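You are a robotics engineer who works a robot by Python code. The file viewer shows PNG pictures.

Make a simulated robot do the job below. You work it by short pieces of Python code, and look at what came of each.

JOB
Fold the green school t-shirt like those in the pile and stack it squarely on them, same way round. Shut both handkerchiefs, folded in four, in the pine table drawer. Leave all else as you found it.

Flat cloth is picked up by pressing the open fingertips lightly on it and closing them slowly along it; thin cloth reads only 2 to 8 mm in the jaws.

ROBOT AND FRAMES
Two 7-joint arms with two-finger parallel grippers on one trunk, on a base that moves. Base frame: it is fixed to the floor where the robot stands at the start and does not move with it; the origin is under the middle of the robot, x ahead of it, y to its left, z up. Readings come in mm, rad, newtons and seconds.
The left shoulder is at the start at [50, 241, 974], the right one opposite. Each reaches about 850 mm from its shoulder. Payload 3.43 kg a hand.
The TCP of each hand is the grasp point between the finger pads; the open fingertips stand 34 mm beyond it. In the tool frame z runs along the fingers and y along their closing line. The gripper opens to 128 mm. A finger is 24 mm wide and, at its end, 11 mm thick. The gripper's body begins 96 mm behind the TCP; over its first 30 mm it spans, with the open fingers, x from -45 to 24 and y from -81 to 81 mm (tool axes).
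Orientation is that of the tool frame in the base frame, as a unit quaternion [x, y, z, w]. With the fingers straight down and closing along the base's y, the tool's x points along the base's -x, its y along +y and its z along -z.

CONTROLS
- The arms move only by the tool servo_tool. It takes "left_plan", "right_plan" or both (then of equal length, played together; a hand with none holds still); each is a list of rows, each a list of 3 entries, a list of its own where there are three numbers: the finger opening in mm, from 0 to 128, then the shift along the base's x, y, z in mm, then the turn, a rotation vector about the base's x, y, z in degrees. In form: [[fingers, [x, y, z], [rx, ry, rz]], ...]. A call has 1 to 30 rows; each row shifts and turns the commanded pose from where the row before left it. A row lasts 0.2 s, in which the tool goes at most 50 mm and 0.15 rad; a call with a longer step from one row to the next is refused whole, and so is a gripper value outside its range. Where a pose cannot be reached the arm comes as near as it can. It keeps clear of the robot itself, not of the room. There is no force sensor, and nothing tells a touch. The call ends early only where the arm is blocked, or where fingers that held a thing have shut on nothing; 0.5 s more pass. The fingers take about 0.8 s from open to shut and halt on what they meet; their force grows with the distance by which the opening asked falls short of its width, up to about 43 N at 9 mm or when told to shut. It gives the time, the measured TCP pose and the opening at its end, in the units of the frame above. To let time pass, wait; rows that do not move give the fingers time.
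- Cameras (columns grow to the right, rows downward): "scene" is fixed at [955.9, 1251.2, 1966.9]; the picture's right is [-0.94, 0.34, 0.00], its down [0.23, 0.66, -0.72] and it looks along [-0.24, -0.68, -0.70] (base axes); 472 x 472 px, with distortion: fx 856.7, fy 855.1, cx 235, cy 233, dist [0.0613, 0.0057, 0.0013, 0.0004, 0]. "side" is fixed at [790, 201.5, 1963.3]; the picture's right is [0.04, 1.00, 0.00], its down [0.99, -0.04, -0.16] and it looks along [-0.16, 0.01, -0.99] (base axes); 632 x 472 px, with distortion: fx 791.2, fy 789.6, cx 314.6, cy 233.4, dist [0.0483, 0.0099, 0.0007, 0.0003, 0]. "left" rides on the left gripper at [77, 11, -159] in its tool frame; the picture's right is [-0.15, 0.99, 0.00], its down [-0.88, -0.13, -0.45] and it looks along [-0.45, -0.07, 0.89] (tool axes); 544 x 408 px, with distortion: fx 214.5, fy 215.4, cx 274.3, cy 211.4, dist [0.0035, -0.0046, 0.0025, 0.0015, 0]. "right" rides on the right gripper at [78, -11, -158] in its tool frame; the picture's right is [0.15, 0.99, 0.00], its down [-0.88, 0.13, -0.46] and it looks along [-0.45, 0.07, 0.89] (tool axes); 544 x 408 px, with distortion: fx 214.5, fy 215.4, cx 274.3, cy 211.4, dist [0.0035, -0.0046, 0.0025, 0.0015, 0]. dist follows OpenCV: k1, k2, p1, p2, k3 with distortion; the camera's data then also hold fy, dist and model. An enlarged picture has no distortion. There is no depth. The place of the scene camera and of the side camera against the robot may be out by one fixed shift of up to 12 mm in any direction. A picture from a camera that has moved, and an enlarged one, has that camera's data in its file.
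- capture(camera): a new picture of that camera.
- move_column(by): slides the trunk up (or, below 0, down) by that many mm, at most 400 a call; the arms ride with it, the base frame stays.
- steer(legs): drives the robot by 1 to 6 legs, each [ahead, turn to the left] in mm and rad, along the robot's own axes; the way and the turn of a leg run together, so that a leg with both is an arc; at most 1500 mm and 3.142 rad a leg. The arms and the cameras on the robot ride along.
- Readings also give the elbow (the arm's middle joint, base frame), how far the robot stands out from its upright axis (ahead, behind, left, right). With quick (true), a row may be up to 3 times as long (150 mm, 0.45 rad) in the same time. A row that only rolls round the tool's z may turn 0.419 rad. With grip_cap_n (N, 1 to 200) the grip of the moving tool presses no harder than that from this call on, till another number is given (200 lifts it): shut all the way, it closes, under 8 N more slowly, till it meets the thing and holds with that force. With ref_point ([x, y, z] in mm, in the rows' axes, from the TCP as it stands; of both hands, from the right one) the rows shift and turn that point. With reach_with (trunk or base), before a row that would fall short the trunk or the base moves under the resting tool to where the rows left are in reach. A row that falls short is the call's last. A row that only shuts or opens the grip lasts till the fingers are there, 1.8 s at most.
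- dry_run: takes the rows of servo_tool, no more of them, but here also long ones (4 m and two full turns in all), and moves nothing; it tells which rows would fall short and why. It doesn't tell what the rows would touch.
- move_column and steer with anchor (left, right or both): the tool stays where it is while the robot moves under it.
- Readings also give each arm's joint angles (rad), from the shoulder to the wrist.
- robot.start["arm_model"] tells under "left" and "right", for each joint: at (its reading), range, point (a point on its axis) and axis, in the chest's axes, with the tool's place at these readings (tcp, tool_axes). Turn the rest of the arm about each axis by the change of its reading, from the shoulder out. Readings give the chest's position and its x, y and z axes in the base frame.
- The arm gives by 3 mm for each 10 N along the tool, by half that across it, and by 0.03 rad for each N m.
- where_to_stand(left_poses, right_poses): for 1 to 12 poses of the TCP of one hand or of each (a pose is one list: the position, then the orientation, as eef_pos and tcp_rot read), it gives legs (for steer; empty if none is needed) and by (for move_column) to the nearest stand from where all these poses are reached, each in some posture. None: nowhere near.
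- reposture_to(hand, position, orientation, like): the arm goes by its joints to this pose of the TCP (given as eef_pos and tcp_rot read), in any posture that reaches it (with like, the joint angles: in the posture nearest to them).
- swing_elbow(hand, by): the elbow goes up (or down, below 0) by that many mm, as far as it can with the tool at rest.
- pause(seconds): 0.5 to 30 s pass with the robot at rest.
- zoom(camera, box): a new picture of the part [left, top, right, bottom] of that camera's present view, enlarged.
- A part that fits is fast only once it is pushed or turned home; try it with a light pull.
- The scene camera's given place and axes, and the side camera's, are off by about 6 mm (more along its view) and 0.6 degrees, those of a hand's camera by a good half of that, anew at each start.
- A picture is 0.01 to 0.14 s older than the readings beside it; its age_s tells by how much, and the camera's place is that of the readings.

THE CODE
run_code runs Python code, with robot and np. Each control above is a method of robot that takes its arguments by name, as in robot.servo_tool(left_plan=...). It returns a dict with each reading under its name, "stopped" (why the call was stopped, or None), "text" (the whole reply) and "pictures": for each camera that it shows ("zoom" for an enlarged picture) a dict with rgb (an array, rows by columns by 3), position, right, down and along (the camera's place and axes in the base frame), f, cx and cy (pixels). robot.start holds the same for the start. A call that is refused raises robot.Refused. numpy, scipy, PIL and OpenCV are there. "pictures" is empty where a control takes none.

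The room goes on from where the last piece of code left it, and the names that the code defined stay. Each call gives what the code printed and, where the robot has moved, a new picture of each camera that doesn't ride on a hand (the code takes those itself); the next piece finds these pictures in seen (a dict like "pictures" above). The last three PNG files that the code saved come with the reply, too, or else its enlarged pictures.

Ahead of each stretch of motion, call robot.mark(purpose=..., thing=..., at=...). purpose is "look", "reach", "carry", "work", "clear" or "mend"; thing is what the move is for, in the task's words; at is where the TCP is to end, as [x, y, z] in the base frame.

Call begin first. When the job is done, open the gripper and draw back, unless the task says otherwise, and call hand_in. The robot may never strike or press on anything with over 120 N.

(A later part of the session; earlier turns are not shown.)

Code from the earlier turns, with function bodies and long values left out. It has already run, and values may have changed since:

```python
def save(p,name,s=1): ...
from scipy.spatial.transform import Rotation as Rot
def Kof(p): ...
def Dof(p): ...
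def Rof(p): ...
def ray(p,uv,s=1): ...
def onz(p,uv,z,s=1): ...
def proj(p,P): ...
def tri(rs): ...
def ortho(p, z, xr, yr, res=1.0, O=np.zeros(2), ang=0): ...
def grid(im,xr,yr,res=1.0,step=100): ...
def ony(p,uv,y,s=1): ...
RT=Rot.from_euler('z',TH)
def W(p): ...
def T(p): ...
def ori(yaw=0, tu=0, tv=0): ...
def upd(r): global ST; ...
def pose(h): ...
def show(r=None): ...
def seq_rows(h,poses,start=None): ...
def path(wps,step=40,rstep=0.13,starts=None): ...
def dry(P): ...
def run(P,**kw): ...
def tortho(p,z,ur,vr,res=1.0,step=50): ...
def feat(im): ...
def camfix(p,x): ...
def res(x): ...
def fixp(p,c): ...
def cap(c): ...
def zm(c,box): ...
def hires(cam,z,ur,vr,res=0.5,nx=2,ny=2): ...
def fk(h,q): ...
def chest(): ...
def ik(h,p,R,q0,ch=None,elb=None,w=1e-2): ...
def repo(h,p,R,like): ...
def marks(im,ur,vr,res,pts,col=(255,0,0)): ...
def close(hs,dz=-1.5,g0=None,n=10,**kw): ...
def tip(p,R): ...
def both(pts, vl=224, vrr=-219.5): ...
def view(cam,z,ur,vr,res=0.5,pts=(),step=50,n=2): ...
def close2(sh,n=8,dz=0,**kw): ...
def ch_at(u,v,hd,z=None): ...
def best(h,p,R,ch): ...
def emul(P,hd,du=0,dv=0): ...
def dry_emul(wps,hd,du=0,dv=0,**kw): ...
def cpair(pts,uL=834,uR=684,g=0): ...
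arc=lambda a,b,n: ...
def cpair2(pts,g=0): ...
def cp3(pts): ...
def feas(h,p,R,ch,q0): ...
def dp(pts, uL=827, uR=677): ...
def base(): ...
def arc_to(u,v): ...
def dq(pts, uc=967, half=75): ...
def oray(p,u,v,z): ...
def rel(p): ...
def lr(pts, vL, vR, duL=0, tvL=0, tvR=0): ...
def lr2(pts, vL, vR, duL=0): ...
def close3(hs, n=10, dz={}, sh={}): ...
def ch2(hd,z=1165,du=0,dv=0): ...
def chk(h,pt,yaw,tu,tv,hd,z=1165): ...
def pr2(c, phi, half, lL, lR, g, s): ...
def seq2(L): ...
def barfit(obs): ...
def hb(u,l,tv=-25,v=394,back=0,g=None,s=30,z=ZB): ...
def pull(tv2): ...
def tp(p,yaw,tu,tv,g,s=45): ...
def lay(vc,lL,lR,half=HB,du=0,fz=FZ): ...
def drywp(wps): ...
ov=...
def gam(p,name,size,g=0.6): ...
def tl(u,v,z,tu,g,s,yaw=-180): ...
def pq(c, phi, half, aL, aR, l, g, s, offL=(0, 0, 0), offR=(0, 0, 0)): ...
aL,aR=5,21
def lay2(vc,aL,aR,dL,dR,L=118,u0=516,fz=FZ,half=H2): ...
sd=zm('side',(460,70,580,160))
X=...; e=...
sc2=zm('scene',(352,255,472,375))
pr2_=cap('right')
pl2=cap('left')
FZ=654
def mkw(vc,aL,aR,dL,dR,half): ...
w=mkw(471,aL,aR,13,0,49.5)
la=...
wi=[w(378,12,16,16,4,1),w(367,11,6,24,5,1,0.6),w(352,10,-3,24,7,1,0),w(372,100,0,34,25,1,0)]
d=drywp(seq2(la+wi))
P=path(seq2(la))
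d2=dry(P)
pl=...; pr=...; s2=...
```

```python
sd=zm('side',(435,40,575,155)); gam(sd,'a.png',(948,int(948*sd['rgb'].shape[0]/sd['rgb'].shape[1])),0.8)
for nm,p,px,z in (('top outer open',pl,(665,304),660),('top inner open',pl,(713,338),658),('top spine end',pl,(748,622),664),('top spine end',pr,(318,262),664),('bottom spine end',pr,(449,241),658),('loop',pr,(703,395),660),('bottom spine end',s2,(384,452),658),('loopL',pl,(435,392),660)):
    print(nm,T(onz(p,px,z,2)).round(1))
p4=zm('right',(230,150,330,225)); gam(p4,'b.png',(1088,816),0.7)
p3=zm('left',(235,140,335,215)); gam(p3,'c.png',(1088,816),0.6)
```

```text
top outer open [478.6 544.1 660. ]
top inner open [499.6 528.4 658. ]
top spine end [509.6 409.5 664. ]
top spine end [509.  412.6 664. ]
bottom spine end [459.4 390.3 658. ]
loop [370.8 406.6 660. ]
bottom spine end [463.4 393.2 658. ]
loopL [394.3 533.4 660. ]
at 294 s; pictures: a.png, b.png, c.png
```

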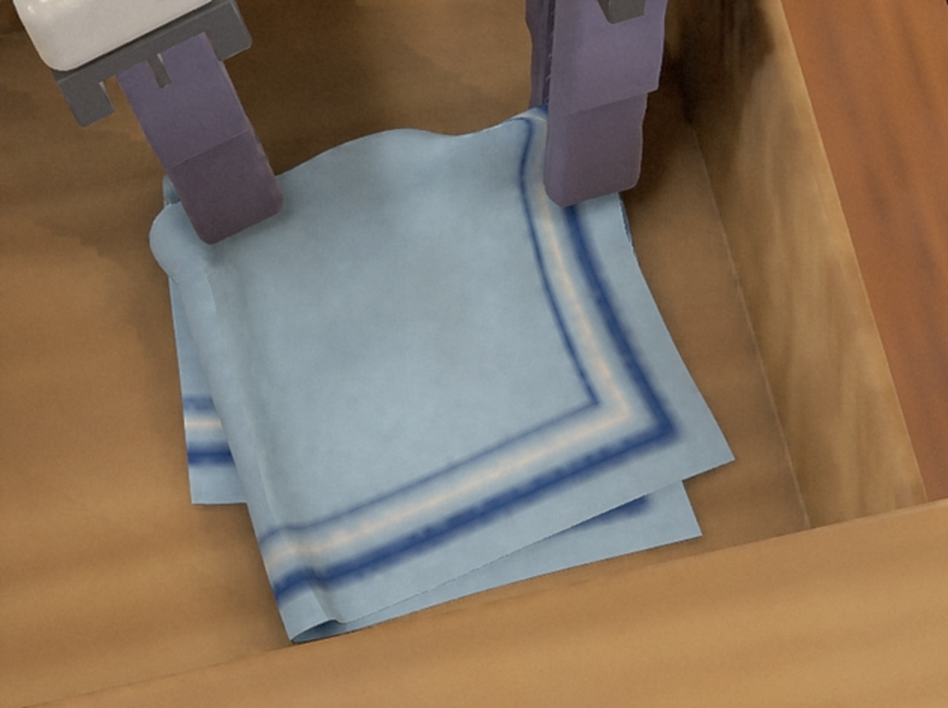

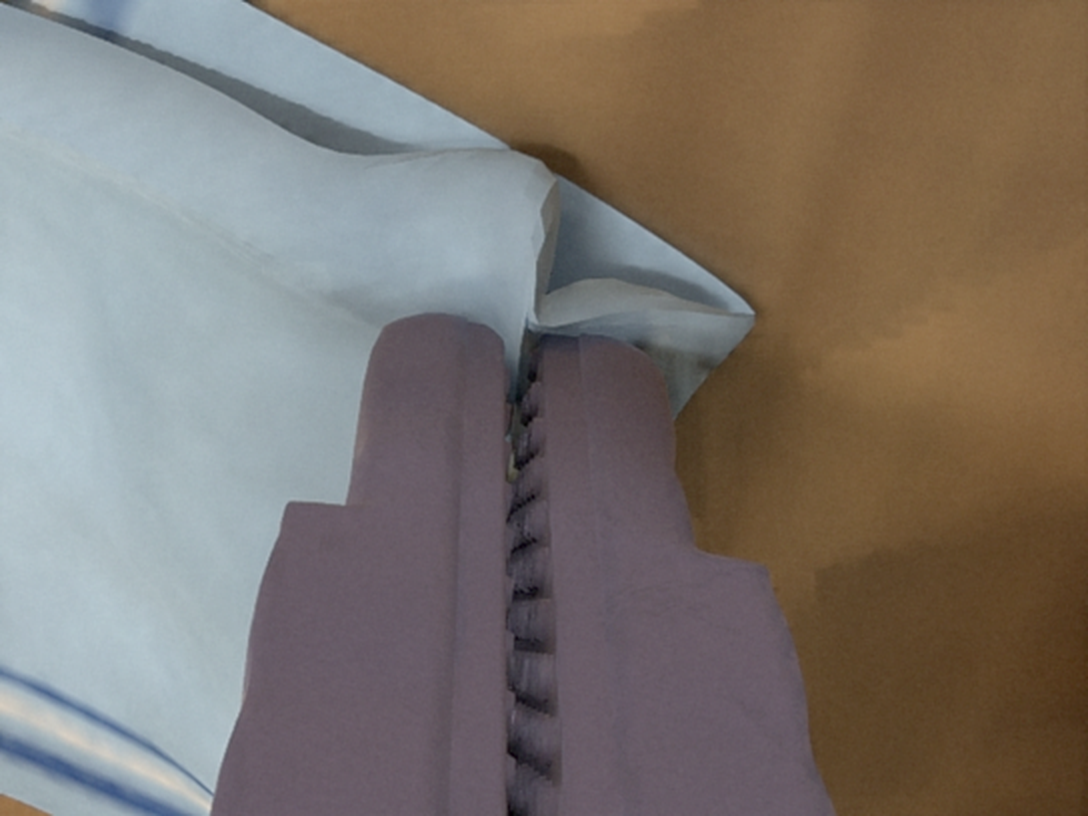

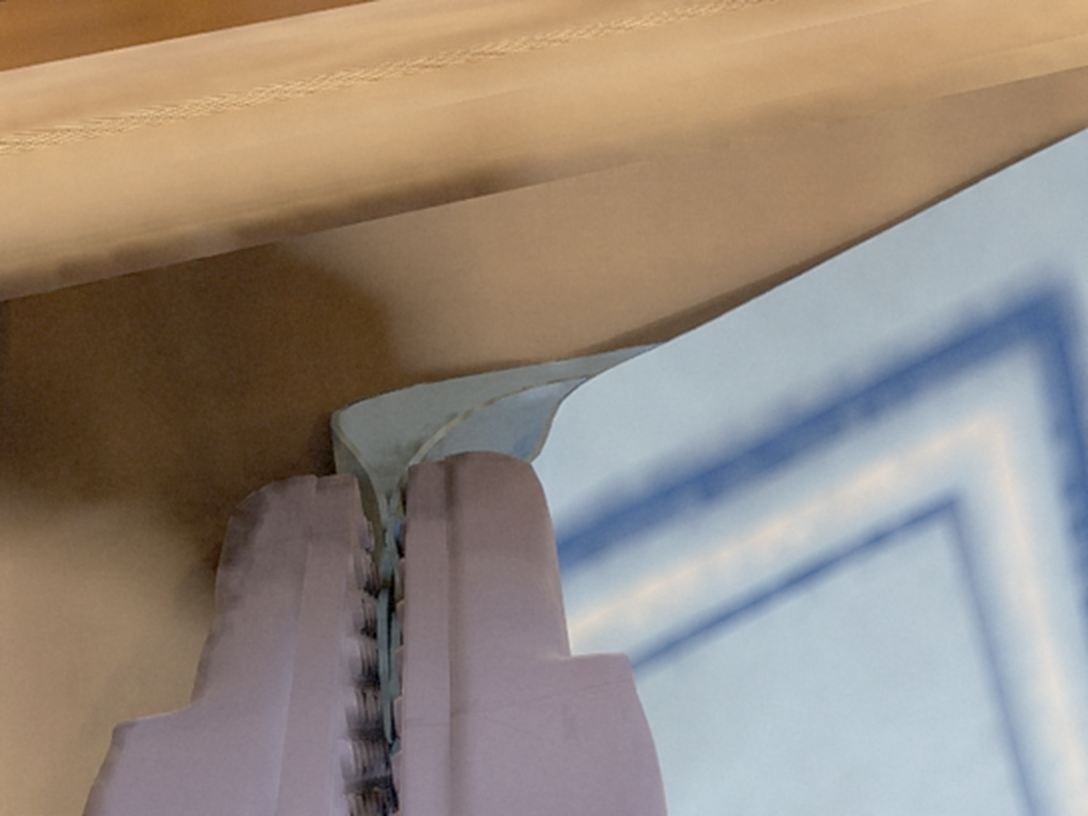

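```python
def hw(h,u,v,hh,l,a,g,s):
    R=RT*Rot.from_euler('y',-l,degrees=True)*RT.inv()*ori(-90 if h=='left' else 90,0,a); xz=abs(R.apply([1,0,0])[2])
    return (tip((u,v,FZ+hh+10*xz),R),R,g,s)
for h in('left','right'):
    p,R=pose(h); print(h,(p+34*T(R.apply([0,0,1]))).round(1))
wp={'left':[hw('left',397,519.5,16,22,aL,0,6),hw('left',396,519.5,14,22,aL,0,6)],'right':[hw('right',371,424,20,17,aR,0,5),hw('right',356,428,15,10,aR,0,4)]}
P=path(wp); d=dry(P)
if 'every row' in d['text']:
    robot.mark(purpose='work',thing='blue handkerchief',at=W(wp['right'][-1][0]).tolist())
    r=run(P); show(r)
    sd=zm('side',(435,35,575,150)); gam(sd,'a.png',(948,int(948*sd['rgb'].shape[0]/sd['rgb'].shape[1])),0.8)
    pr=zm('right',(110,90,410,310)); save(pr,'b.png',2)
    pl=zm('left',(160,90,440,300)); save(pl,'c.png',2)
```

```text
left [398.  519.3 669.1]
right [386.  422.2 671.8]
7 rows: every row is in reach
left uvz [382.6 515.9 700.1] z_tool [0.37, 0.09, -0.93] y_tool [0.93, 0.0, 0.37] grip 3.0 q [0.686, 1.124, -1.639, 2.231, 0.262, -1.162, -0.18] elb [ 187.1  744.5 1047. ]
right uvz [351.9 416.5 704.9] z_tool [0.16, 0.36, -0.92] y_tool [-0.98, 0.0, -0.17] grip 1.6 q [1.021, -0.099, -1.934, 1.632, 0.649, -1.094, 0.52] elb [418.7  61.1 999. ]
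t 296.2 base [ 93.1 221.6] 16.0 chest [52.7, 233.9, 1165.1] [-337.0, 64.0]
at 296 s; pictures: scene, side, a.png, b.png, c.png
```

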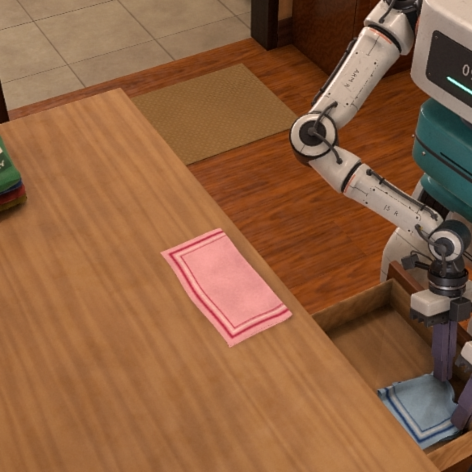

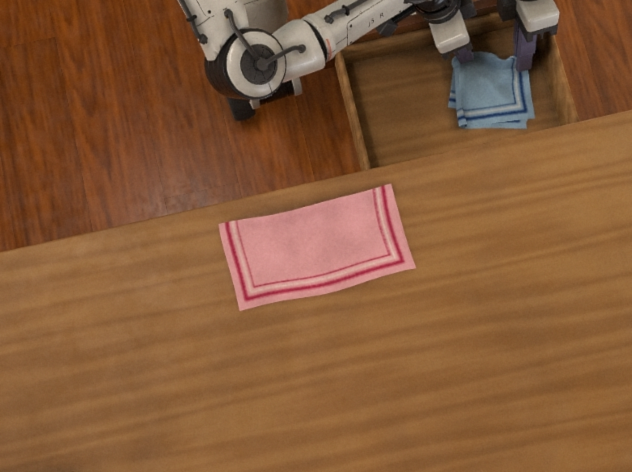

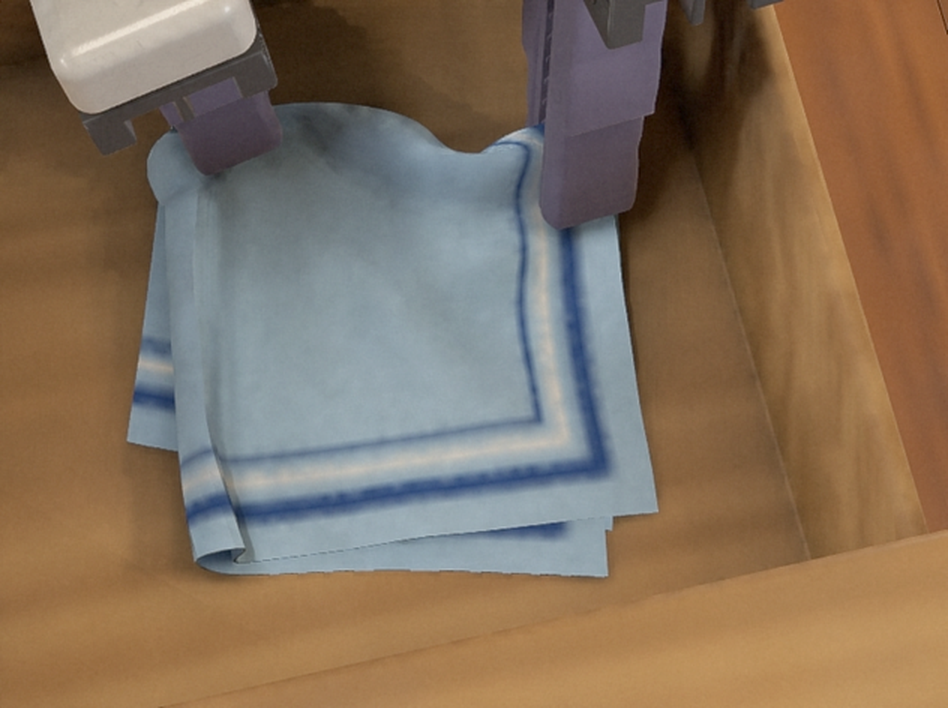

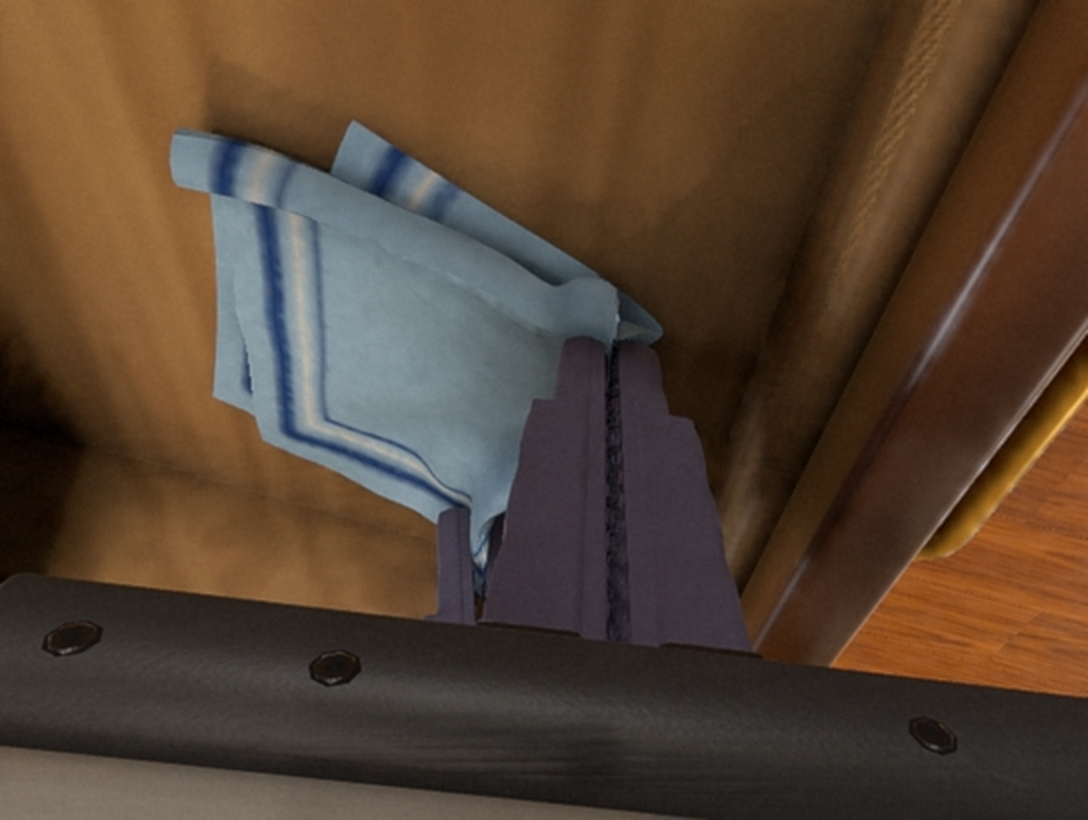

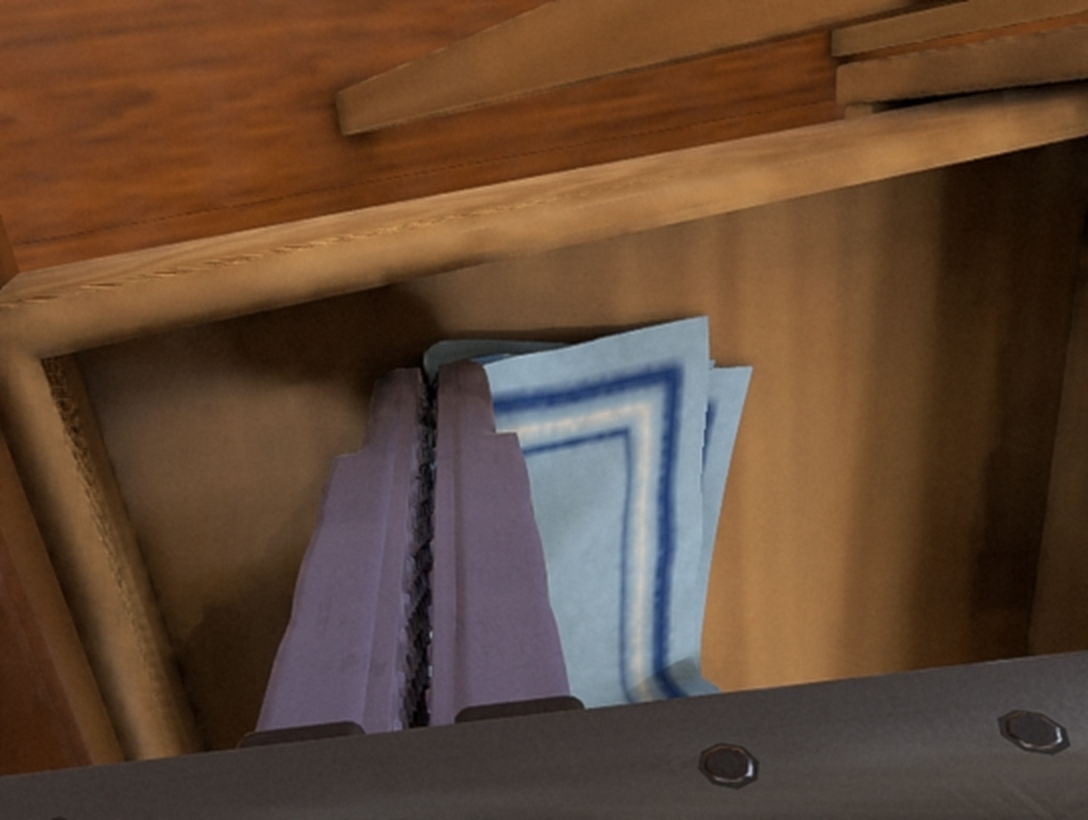

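```python
wp={'left':[hw('left',388,519.5,13,17,aL,16,4),hw('left',372,519,12,8,aL,26,5),hw('left',354,518,11,-2,aL,26,6),hw('left',372,520,110,0,3,34,25)],
    'right':[hw('right',353,428,14,4,aR,12,4),hw('right',348,428,13,-3,aR,18,5),hw('right',344,428,13,-6,aR,18,6),hw('right',380,405,110,0,18,34,25)]}
P=path(wp); d=dry(P)
if 'every row' in d['text']:
    robot.mark(purpose='clear',thing='blue handkerchief',at=W(wp['left'][-1][0]).tolist())
    r=run(P); show(r)
    sd=zm('side',(435,35,575,150)); gam(sd,'a.png',(948,int(948*sd['rgb'].shape[0]/sd['rgb'].shape[1])),0.8)
    pr=zm('right',(150,90,370,270)); save(pr,'b.png',2)
    pl=zm('left',(200,110,400,280)); save(pl,'c.png',2)
```

```text
13 rows: every row is in reach
left uvz [372.6 519.2 799. ] z_tool [0.0, 0.06, -1.0] y_tool [1.0, 0.0, 0.0] grip 34.2 q [1.005, 1.164, -1.471, 2.293, 1.091, -1.454, -0.508] elb [ 211.1  753.4 1092. ]
right uvz [377.9 393.4 798.9] z_tool [-0.01, 0.31, -0.95] y_tool [-1.0, -0.01, 0.01] grip 33.6 q [1.23, 0.007, -1.737, 1.749, 1.108, -1.178, 0.337] elb [ 455.1   32.1 1060. ]
t 299.9 base [ 93.1 221.6] 16.0 chest [52.7, 233.9, 1166.3] [-337.0, 64.0]
at 300 s; pictures: scene, side, a.png, b.png, c.png
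```

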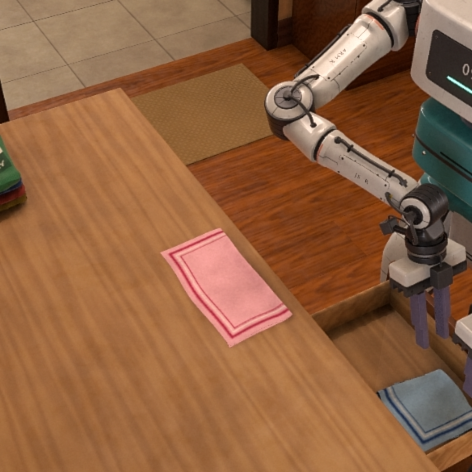

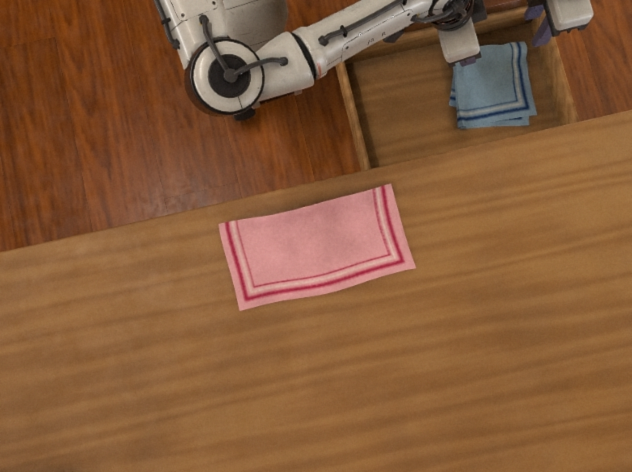

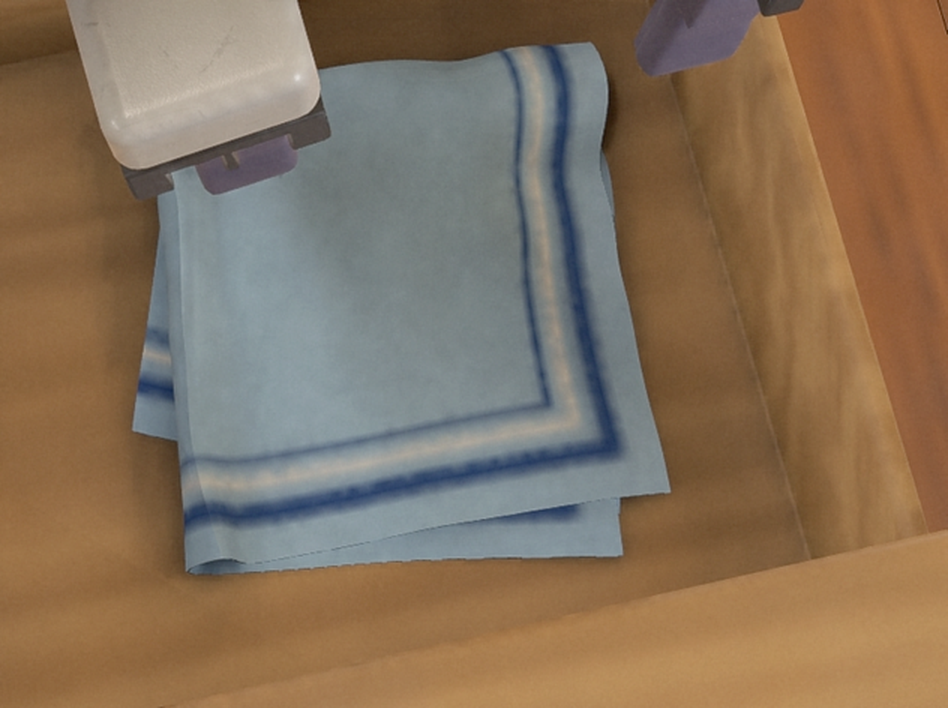

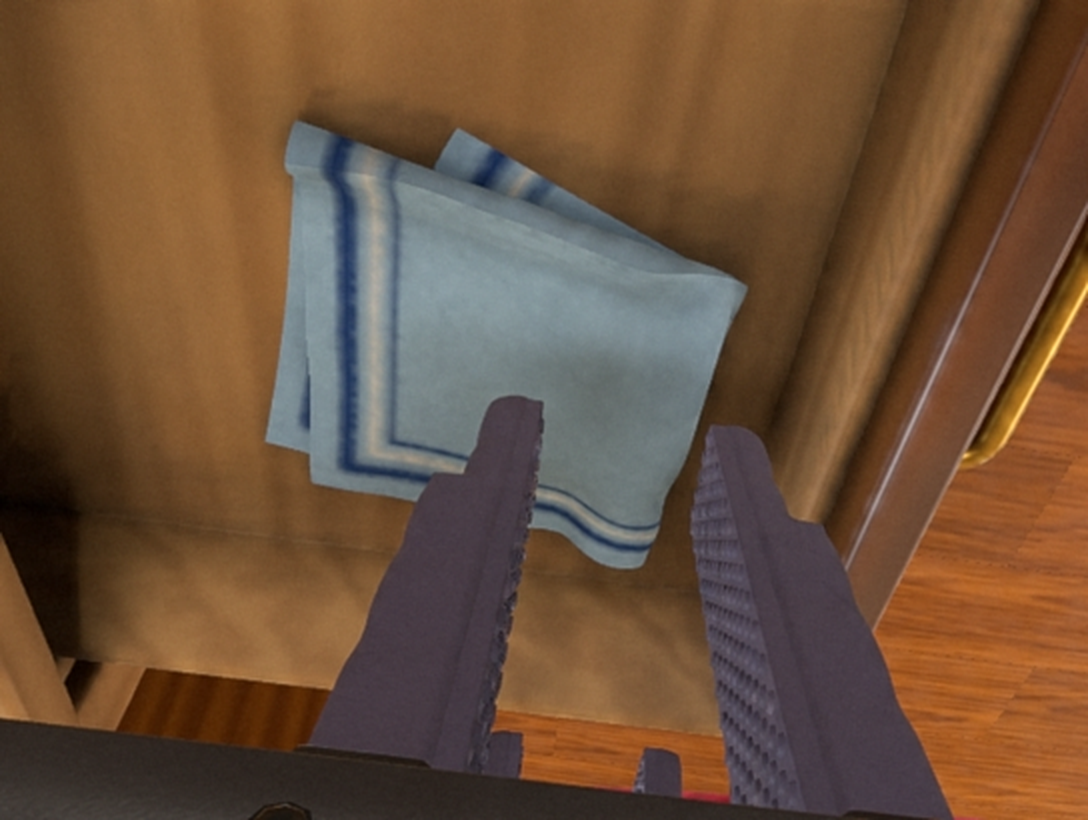

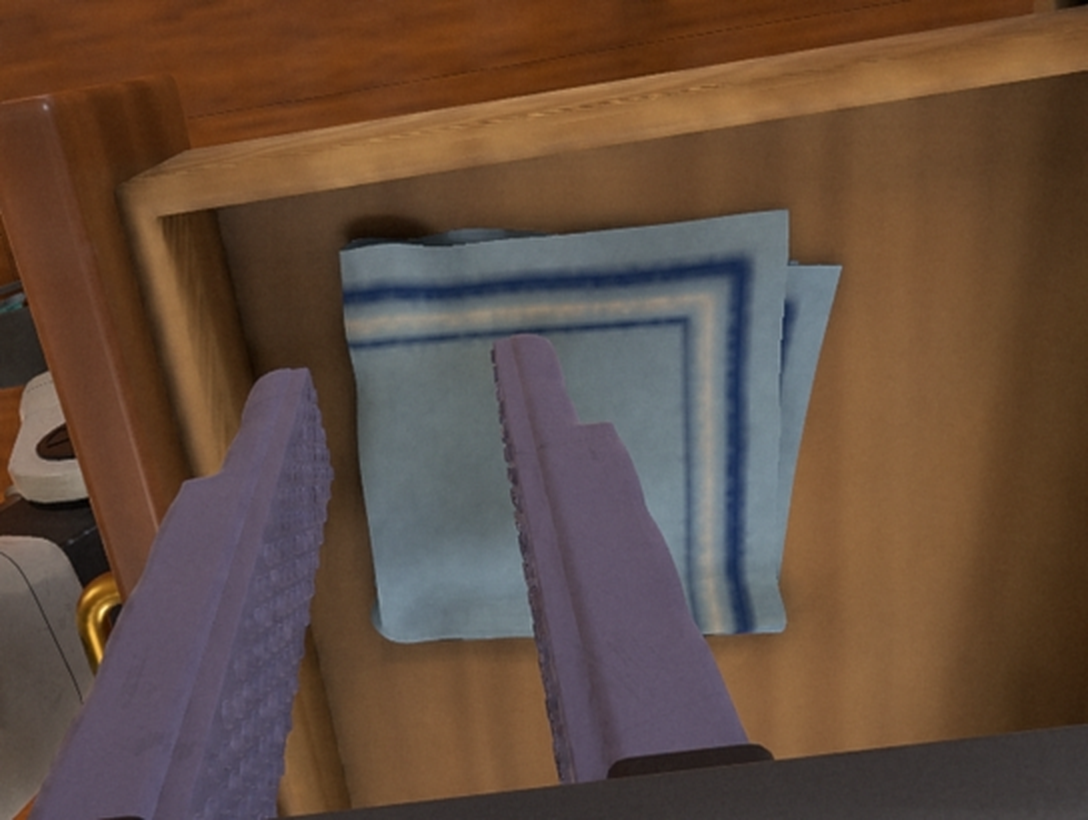

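```python
F={'top outer corner':[(pl,(788,210),2),(pr,(312,483),2),(sd,(670,492),1.5)],
   'top inner corner':[(pl,(841,265),2),(pr,(265,441),2),(sd,(622,556),1.5)],
   'top spine end':[(pl,(786,631),2),(pr,(298,121),2),(sd,(186,573),1.5)],
   'bottom spine end':[(pr,(458,128),2),(sd,(133,431),1.5)],
   'centre corner':[(pl,(378,632),2),(pr,(747,287),2)],
   'open fold':[(pl,(341,251),2),(pr,(640,567),2),(sd,(592,43),1.5)]}
for k,o in F.items():
    X,e=tri([ray(p,px,s) for p,px,s in o]); print(k,T(X).round(1),np.round(e,1))
s2=zm('scene',(362,352,472,462)); gam(s2,'a.png',(944,944),0.75)
```

```text
top outer corner [479.7 525.5 653.8] [0.7 0.5 0.9]
top inner corner [494.8 507.3 654.6] [0.7 0.6 1. ]
top spine end [473.9 387.3 660.1] [2.3 1.3 1.4]
bottom spine end [429.6 382.8 658.7] [0.2 0.2]
centre corner [341.9 412.1 667.3] [0.6 0.6]
open fold [352.1 535.3 665.5] [0.7 1.8 1.4]
at 300 s; pictures: a.png
```

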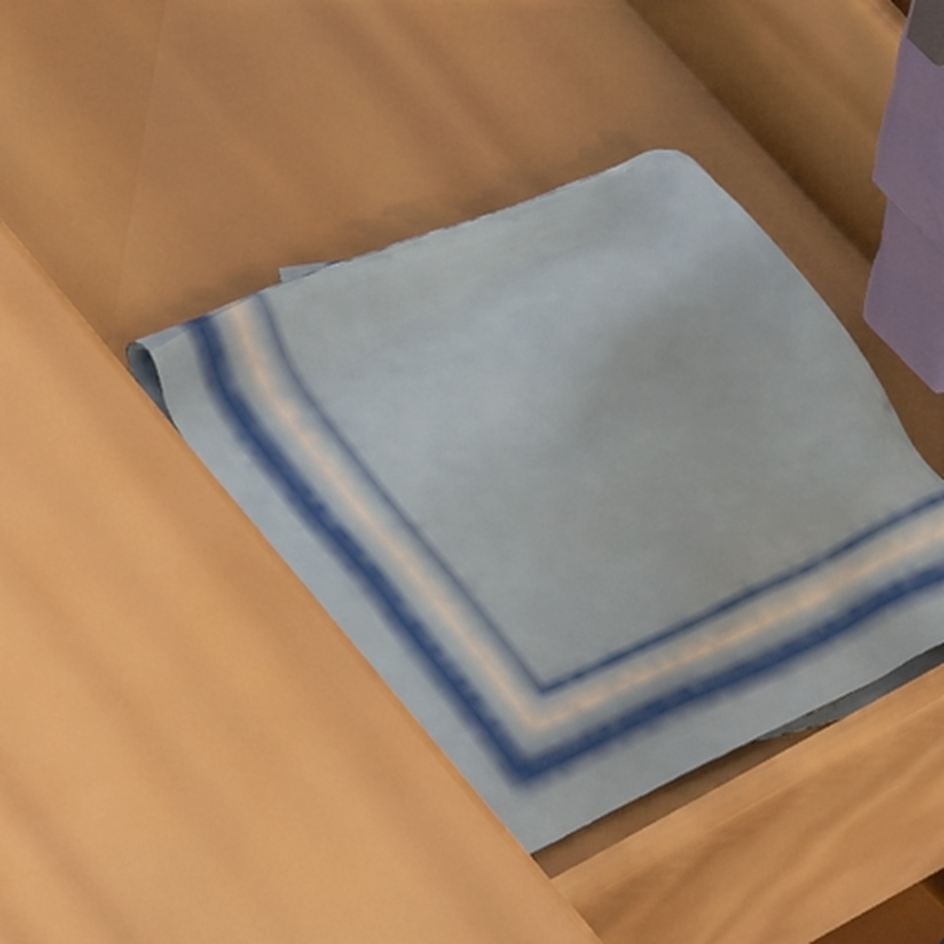

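```python
FZ=652.5
def rw(u,v,hh,g,s,l=0,a=0,yaw=0):
    R=Rot.from_euler('z',yaw,degrees=True)*RT*Rot.from_euler('y',-l,degrees=True)*RT.inv()*ori(90,0,a); xz=abs(R.apply([1,0,0])[2])
    return (tip((u,v,FZ+hh+10*xz),R),R,g,s)
wp=[rw(440,381,50,38,25,a=2),rw(447,381.5,20,38,12)]
d=dry(path({'right':wp+[rw(447,381.5,0,38,8),rw(463,380,0,6,5),rw(463,378,60,20,30)]}))
if 'every row' in d['text']:
    robot.mark(purpose='mend',thing='blue handkerchief',at=W(rw(447,381.5,0,38,8)[0]).tolist())
    r=run(path({'right':wp})); show(r)
    pr=zm('right',(200,120,360,240))
    pts=[(428,393.5,654),(417,393.5,654),(428,369.5,654),(417,369.5,654),(466,393.5,654),(477,393.5,654),(466,369.5,654),(477,369.5,654)]
    ov(pr,pts,'a.png')
    sd=zm('side',(425,70,505,145)); ov(sd,pts,'b.png')
```

```text
17 rows: every row is in reach
left uvz [372.8 519.2 798.9] z_tool [0.0, 0.06, -1.0] y_tool [1.0, 0.0, 0.0] grip 34.2 q [1.007, 1.164, -1.47, 2.295, 1.094, -1.457, -0.508] elb [ 211.1  753.4 1092. ]
right uvz [447.1 381.3 705.7] z_tool [-0.0, -0.0, -1.0] y_tool [-1.0, -0.0, 0.0] grip 36.8 q [1.157, -0.22, -1.843, 1.145, 1.262, -1.262, 0.0] elb [ 428.6   99.  1040. ]
t 301.7 base [ 93.1 221.6] 16.0 chest [52.8, 234.0, 1165.1] [-337.0, 64.0]
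at 302 s; pictures: scene, side, a.png, b.png
```

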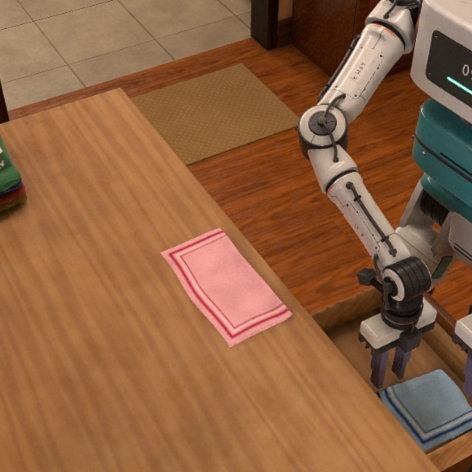

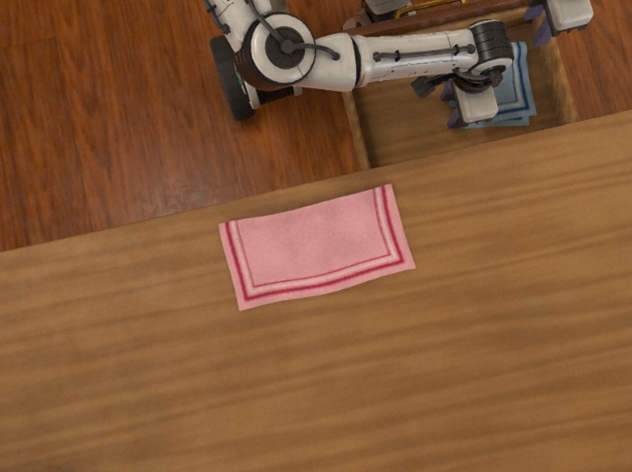

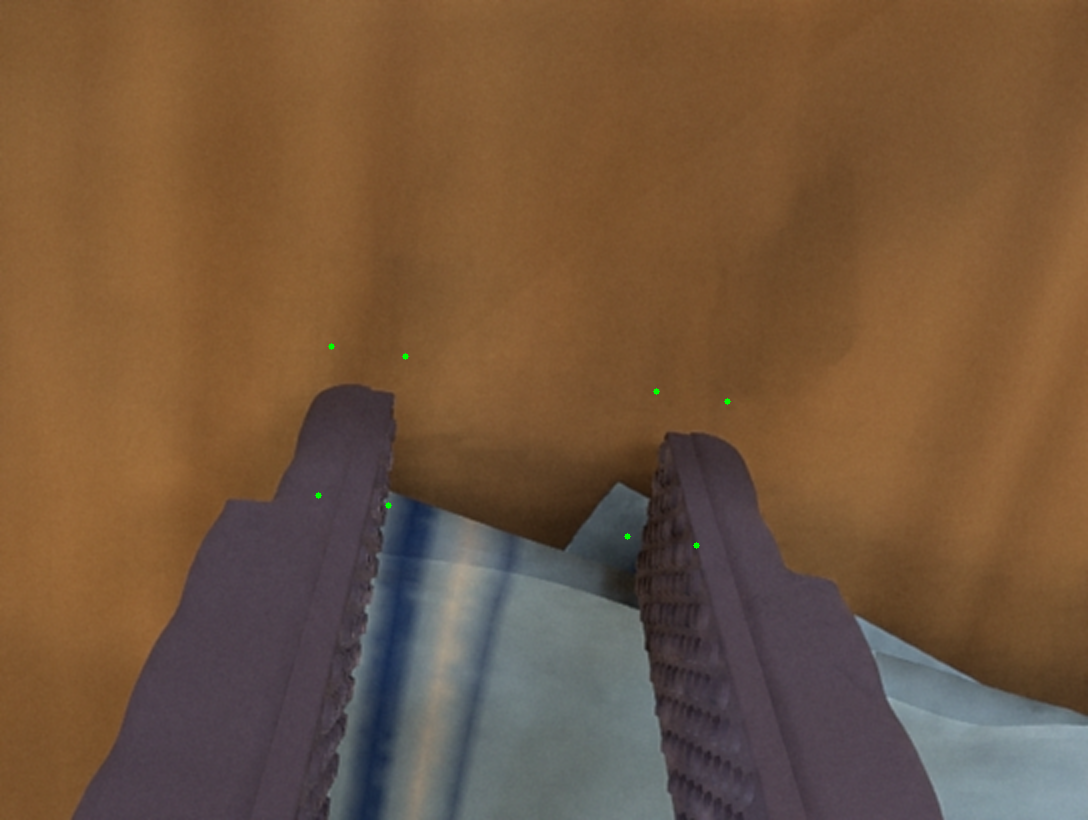

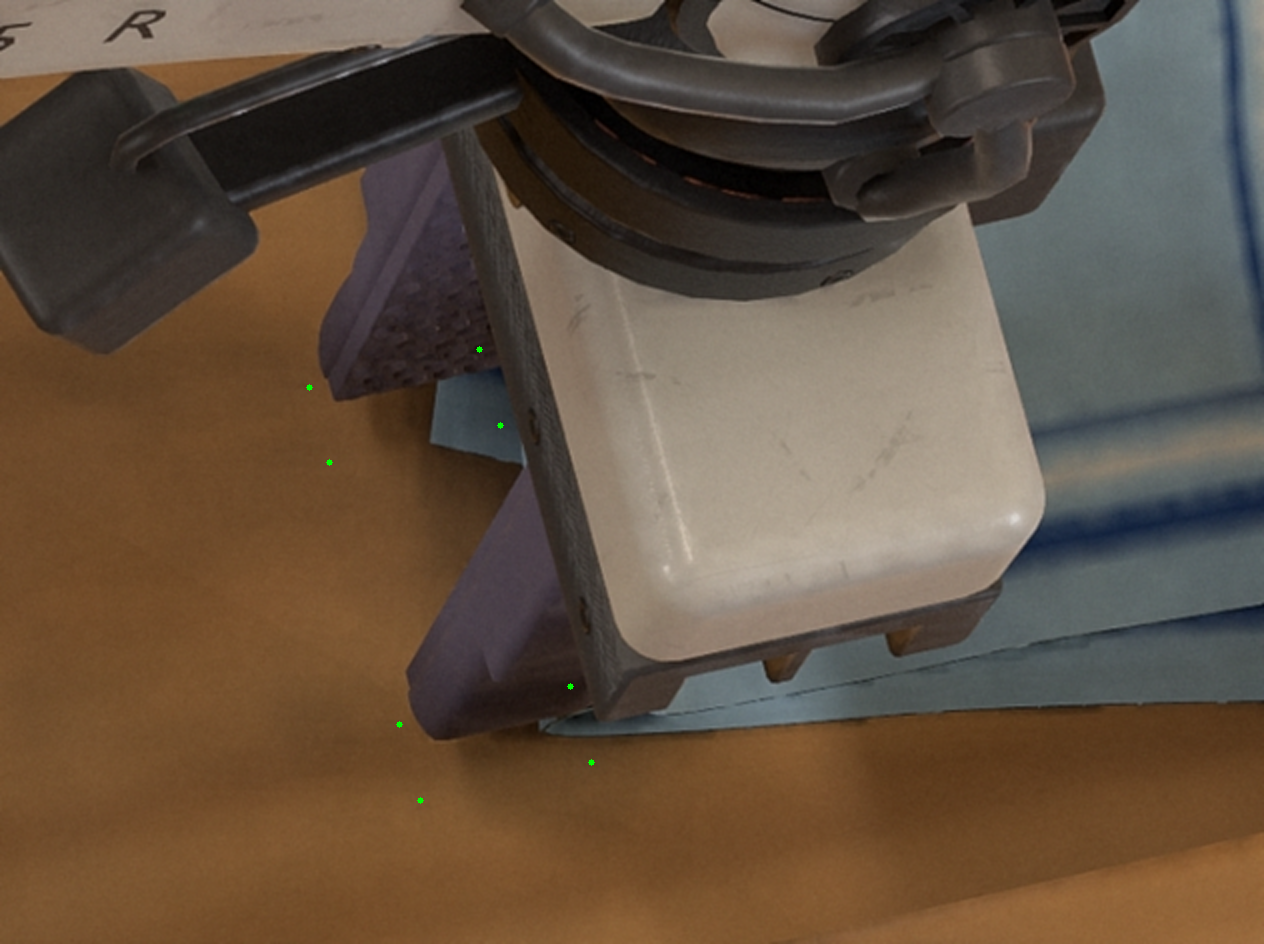

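```python
P=path({'right':[rw(446.5,383,7,37,8,yaw=4),rw(446.5,383,0,37,3.5,yaw=4)]}); d=dry(P)
if 'every row' in d['text']:
    r=run(P); show(r); print(pose('right')[0]-P['right'][-1][0])
    pr=zm('right',(200,120,360,240)); save(pr,'a.png',2)
    s2=zm('scene',(365,365,425,425)); gam(s2,'b.png',(944,944),0.7)
```

```text
4 rows: every row is in reach
left uvz [372.7 519.2 799.2] z_tool [0.0, 0.06, -1.0] y_tool [1.0, 0.0, 0.0] grip 34.2 q [1.007, 1.166, -1.47, 2.295, 1.094, -1.457, -0.508] elb [ 211.1  753.4 1092. ]
right uvz [447.  383.7 688.7] z_tool [0.0, 0.0, -1.0] y_tool [-1.0, -0.06, -0.0] grip 36.8 q [1.124, -0.237, -1.862, 1.094, 1.246, -1.223, -0.086] elb [ 422.3  103.2 1032. ]
t 302.6 base [ 93.1 221.6] 16.0 chest [52.6, 233.8, 1165.2] [-337.0, 64.0]
[0.5 0.7 2.2]
at 303 s; pictures: scene, side, a.png, b.png
```

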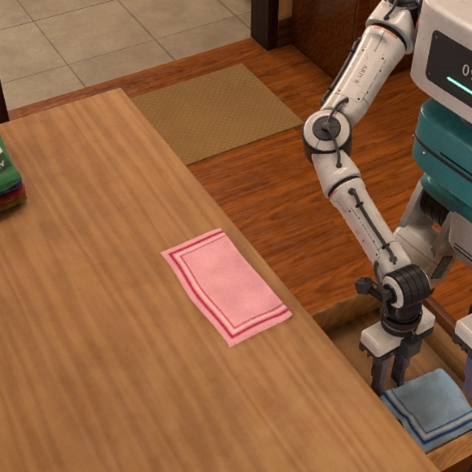

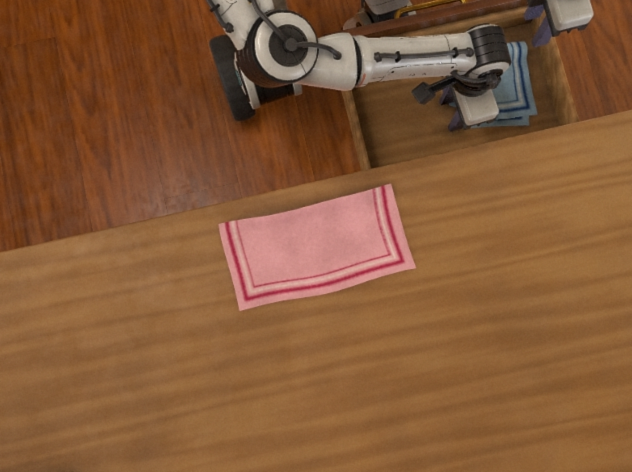

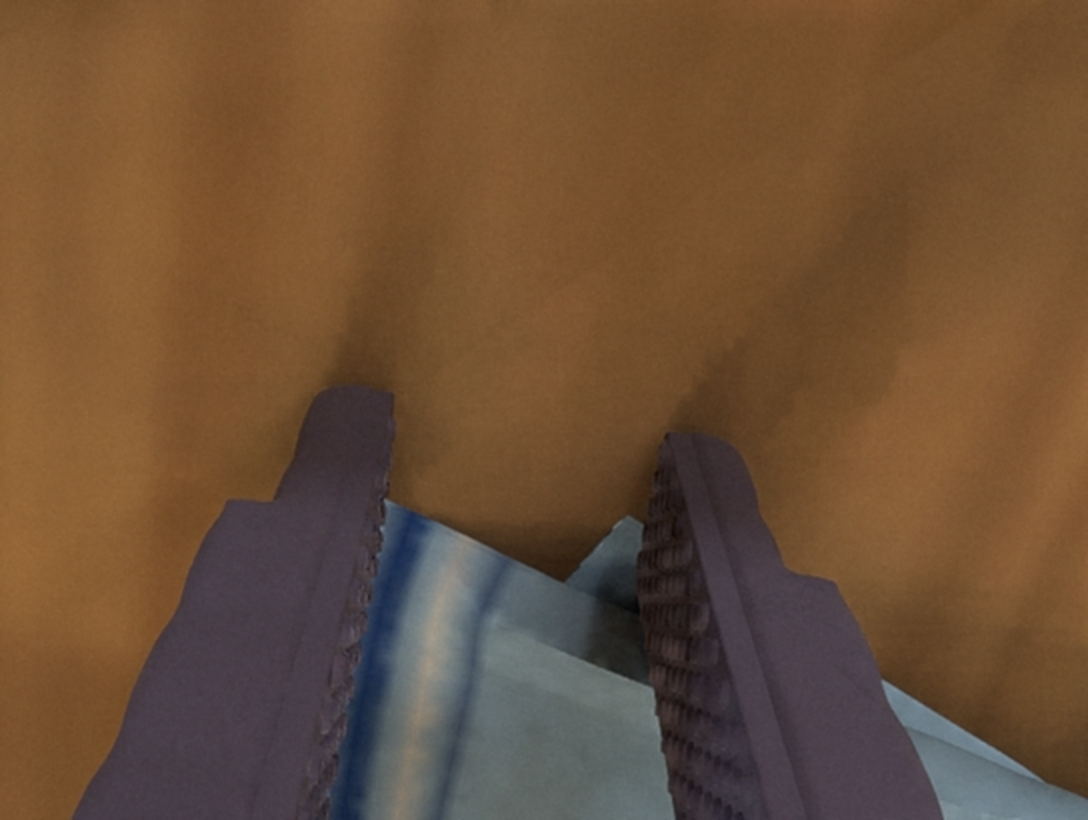

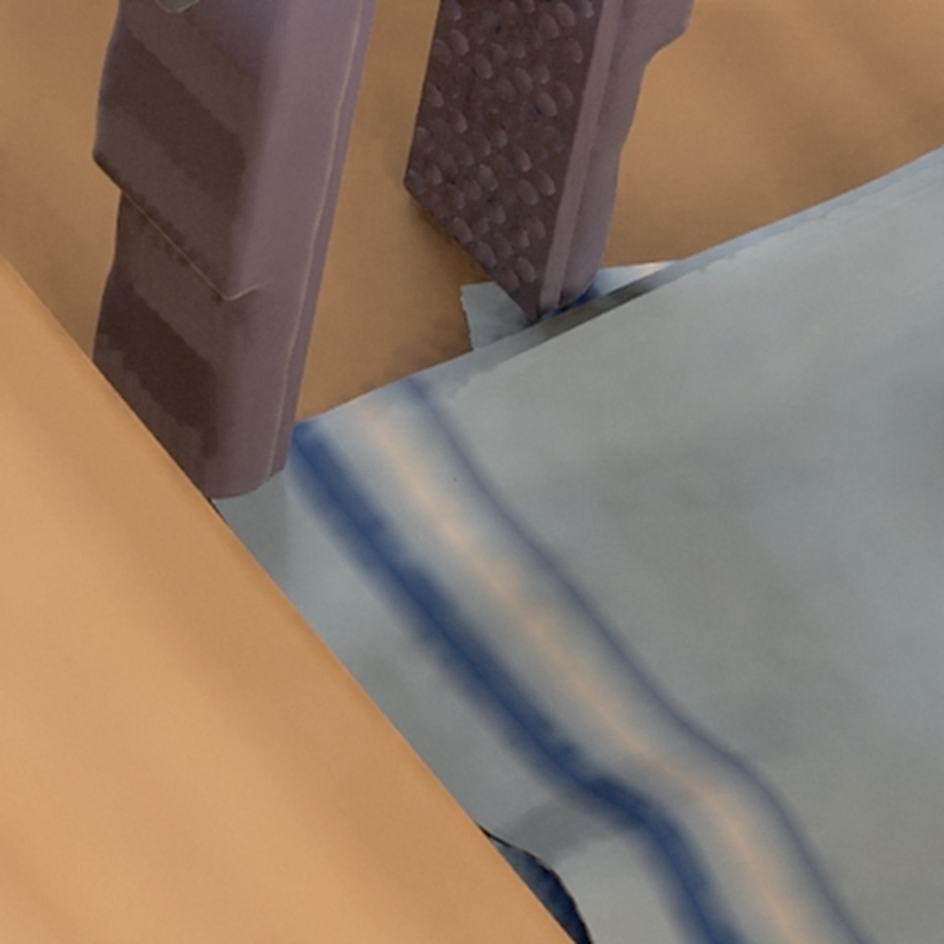

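```python
robot.mark(purpose='mend',thing='blue handkerchief',at=W(rw(462,383,1,37,8,yaw=4)[0]).tolist())
P=path({'right':[rw(447.2,383.6,1.0,37,3,yaw=4),rw(462,383.3,0.9,7,1.7,yaw=4)]})
r=run(P); show(r); print(pose('right')[0]-P['right'][-1][0])
pr=zm('right',(190,110,430,290)); save(pr,'a.png',2)
s2=zm('scene',(362,352,472,462)); gam(s2,'b.png',(944,944),0.75)
pl=zm('left',(200,110,400,280)); save(pl,'c.png',2)
```

```text
left uvz [372.5 519.2 799.2] z_tool [0.0, 0.06, -1.0] y_tool [1.0, 0.0, 0.01] grip 34.2 q [1.007, 1.166, -1.47, 2.295, 1.094, -1.457, -0.508] elb [ 211.1  753.4 1092. ]
right uvz [460.9 384.6 688.6] z_tool [0.0, 0.0, -1.0] y_tool [-1.0, -0.07, -0.0] grip 6.4 q [1.122, -0.246, -1.847, 1.033, 1.26, -1.222, -0.152] elb [ 420.6  105.5 1032. ]
t 305.1 base [ 93.1 221.6] 16.0 chest [52.3, 233.7, 1165.1] [-337.0, 64.0]
[-1.1  1.3  1.2]
at 305 s; pictures: scene, side, a.png, b.png, c.png
```

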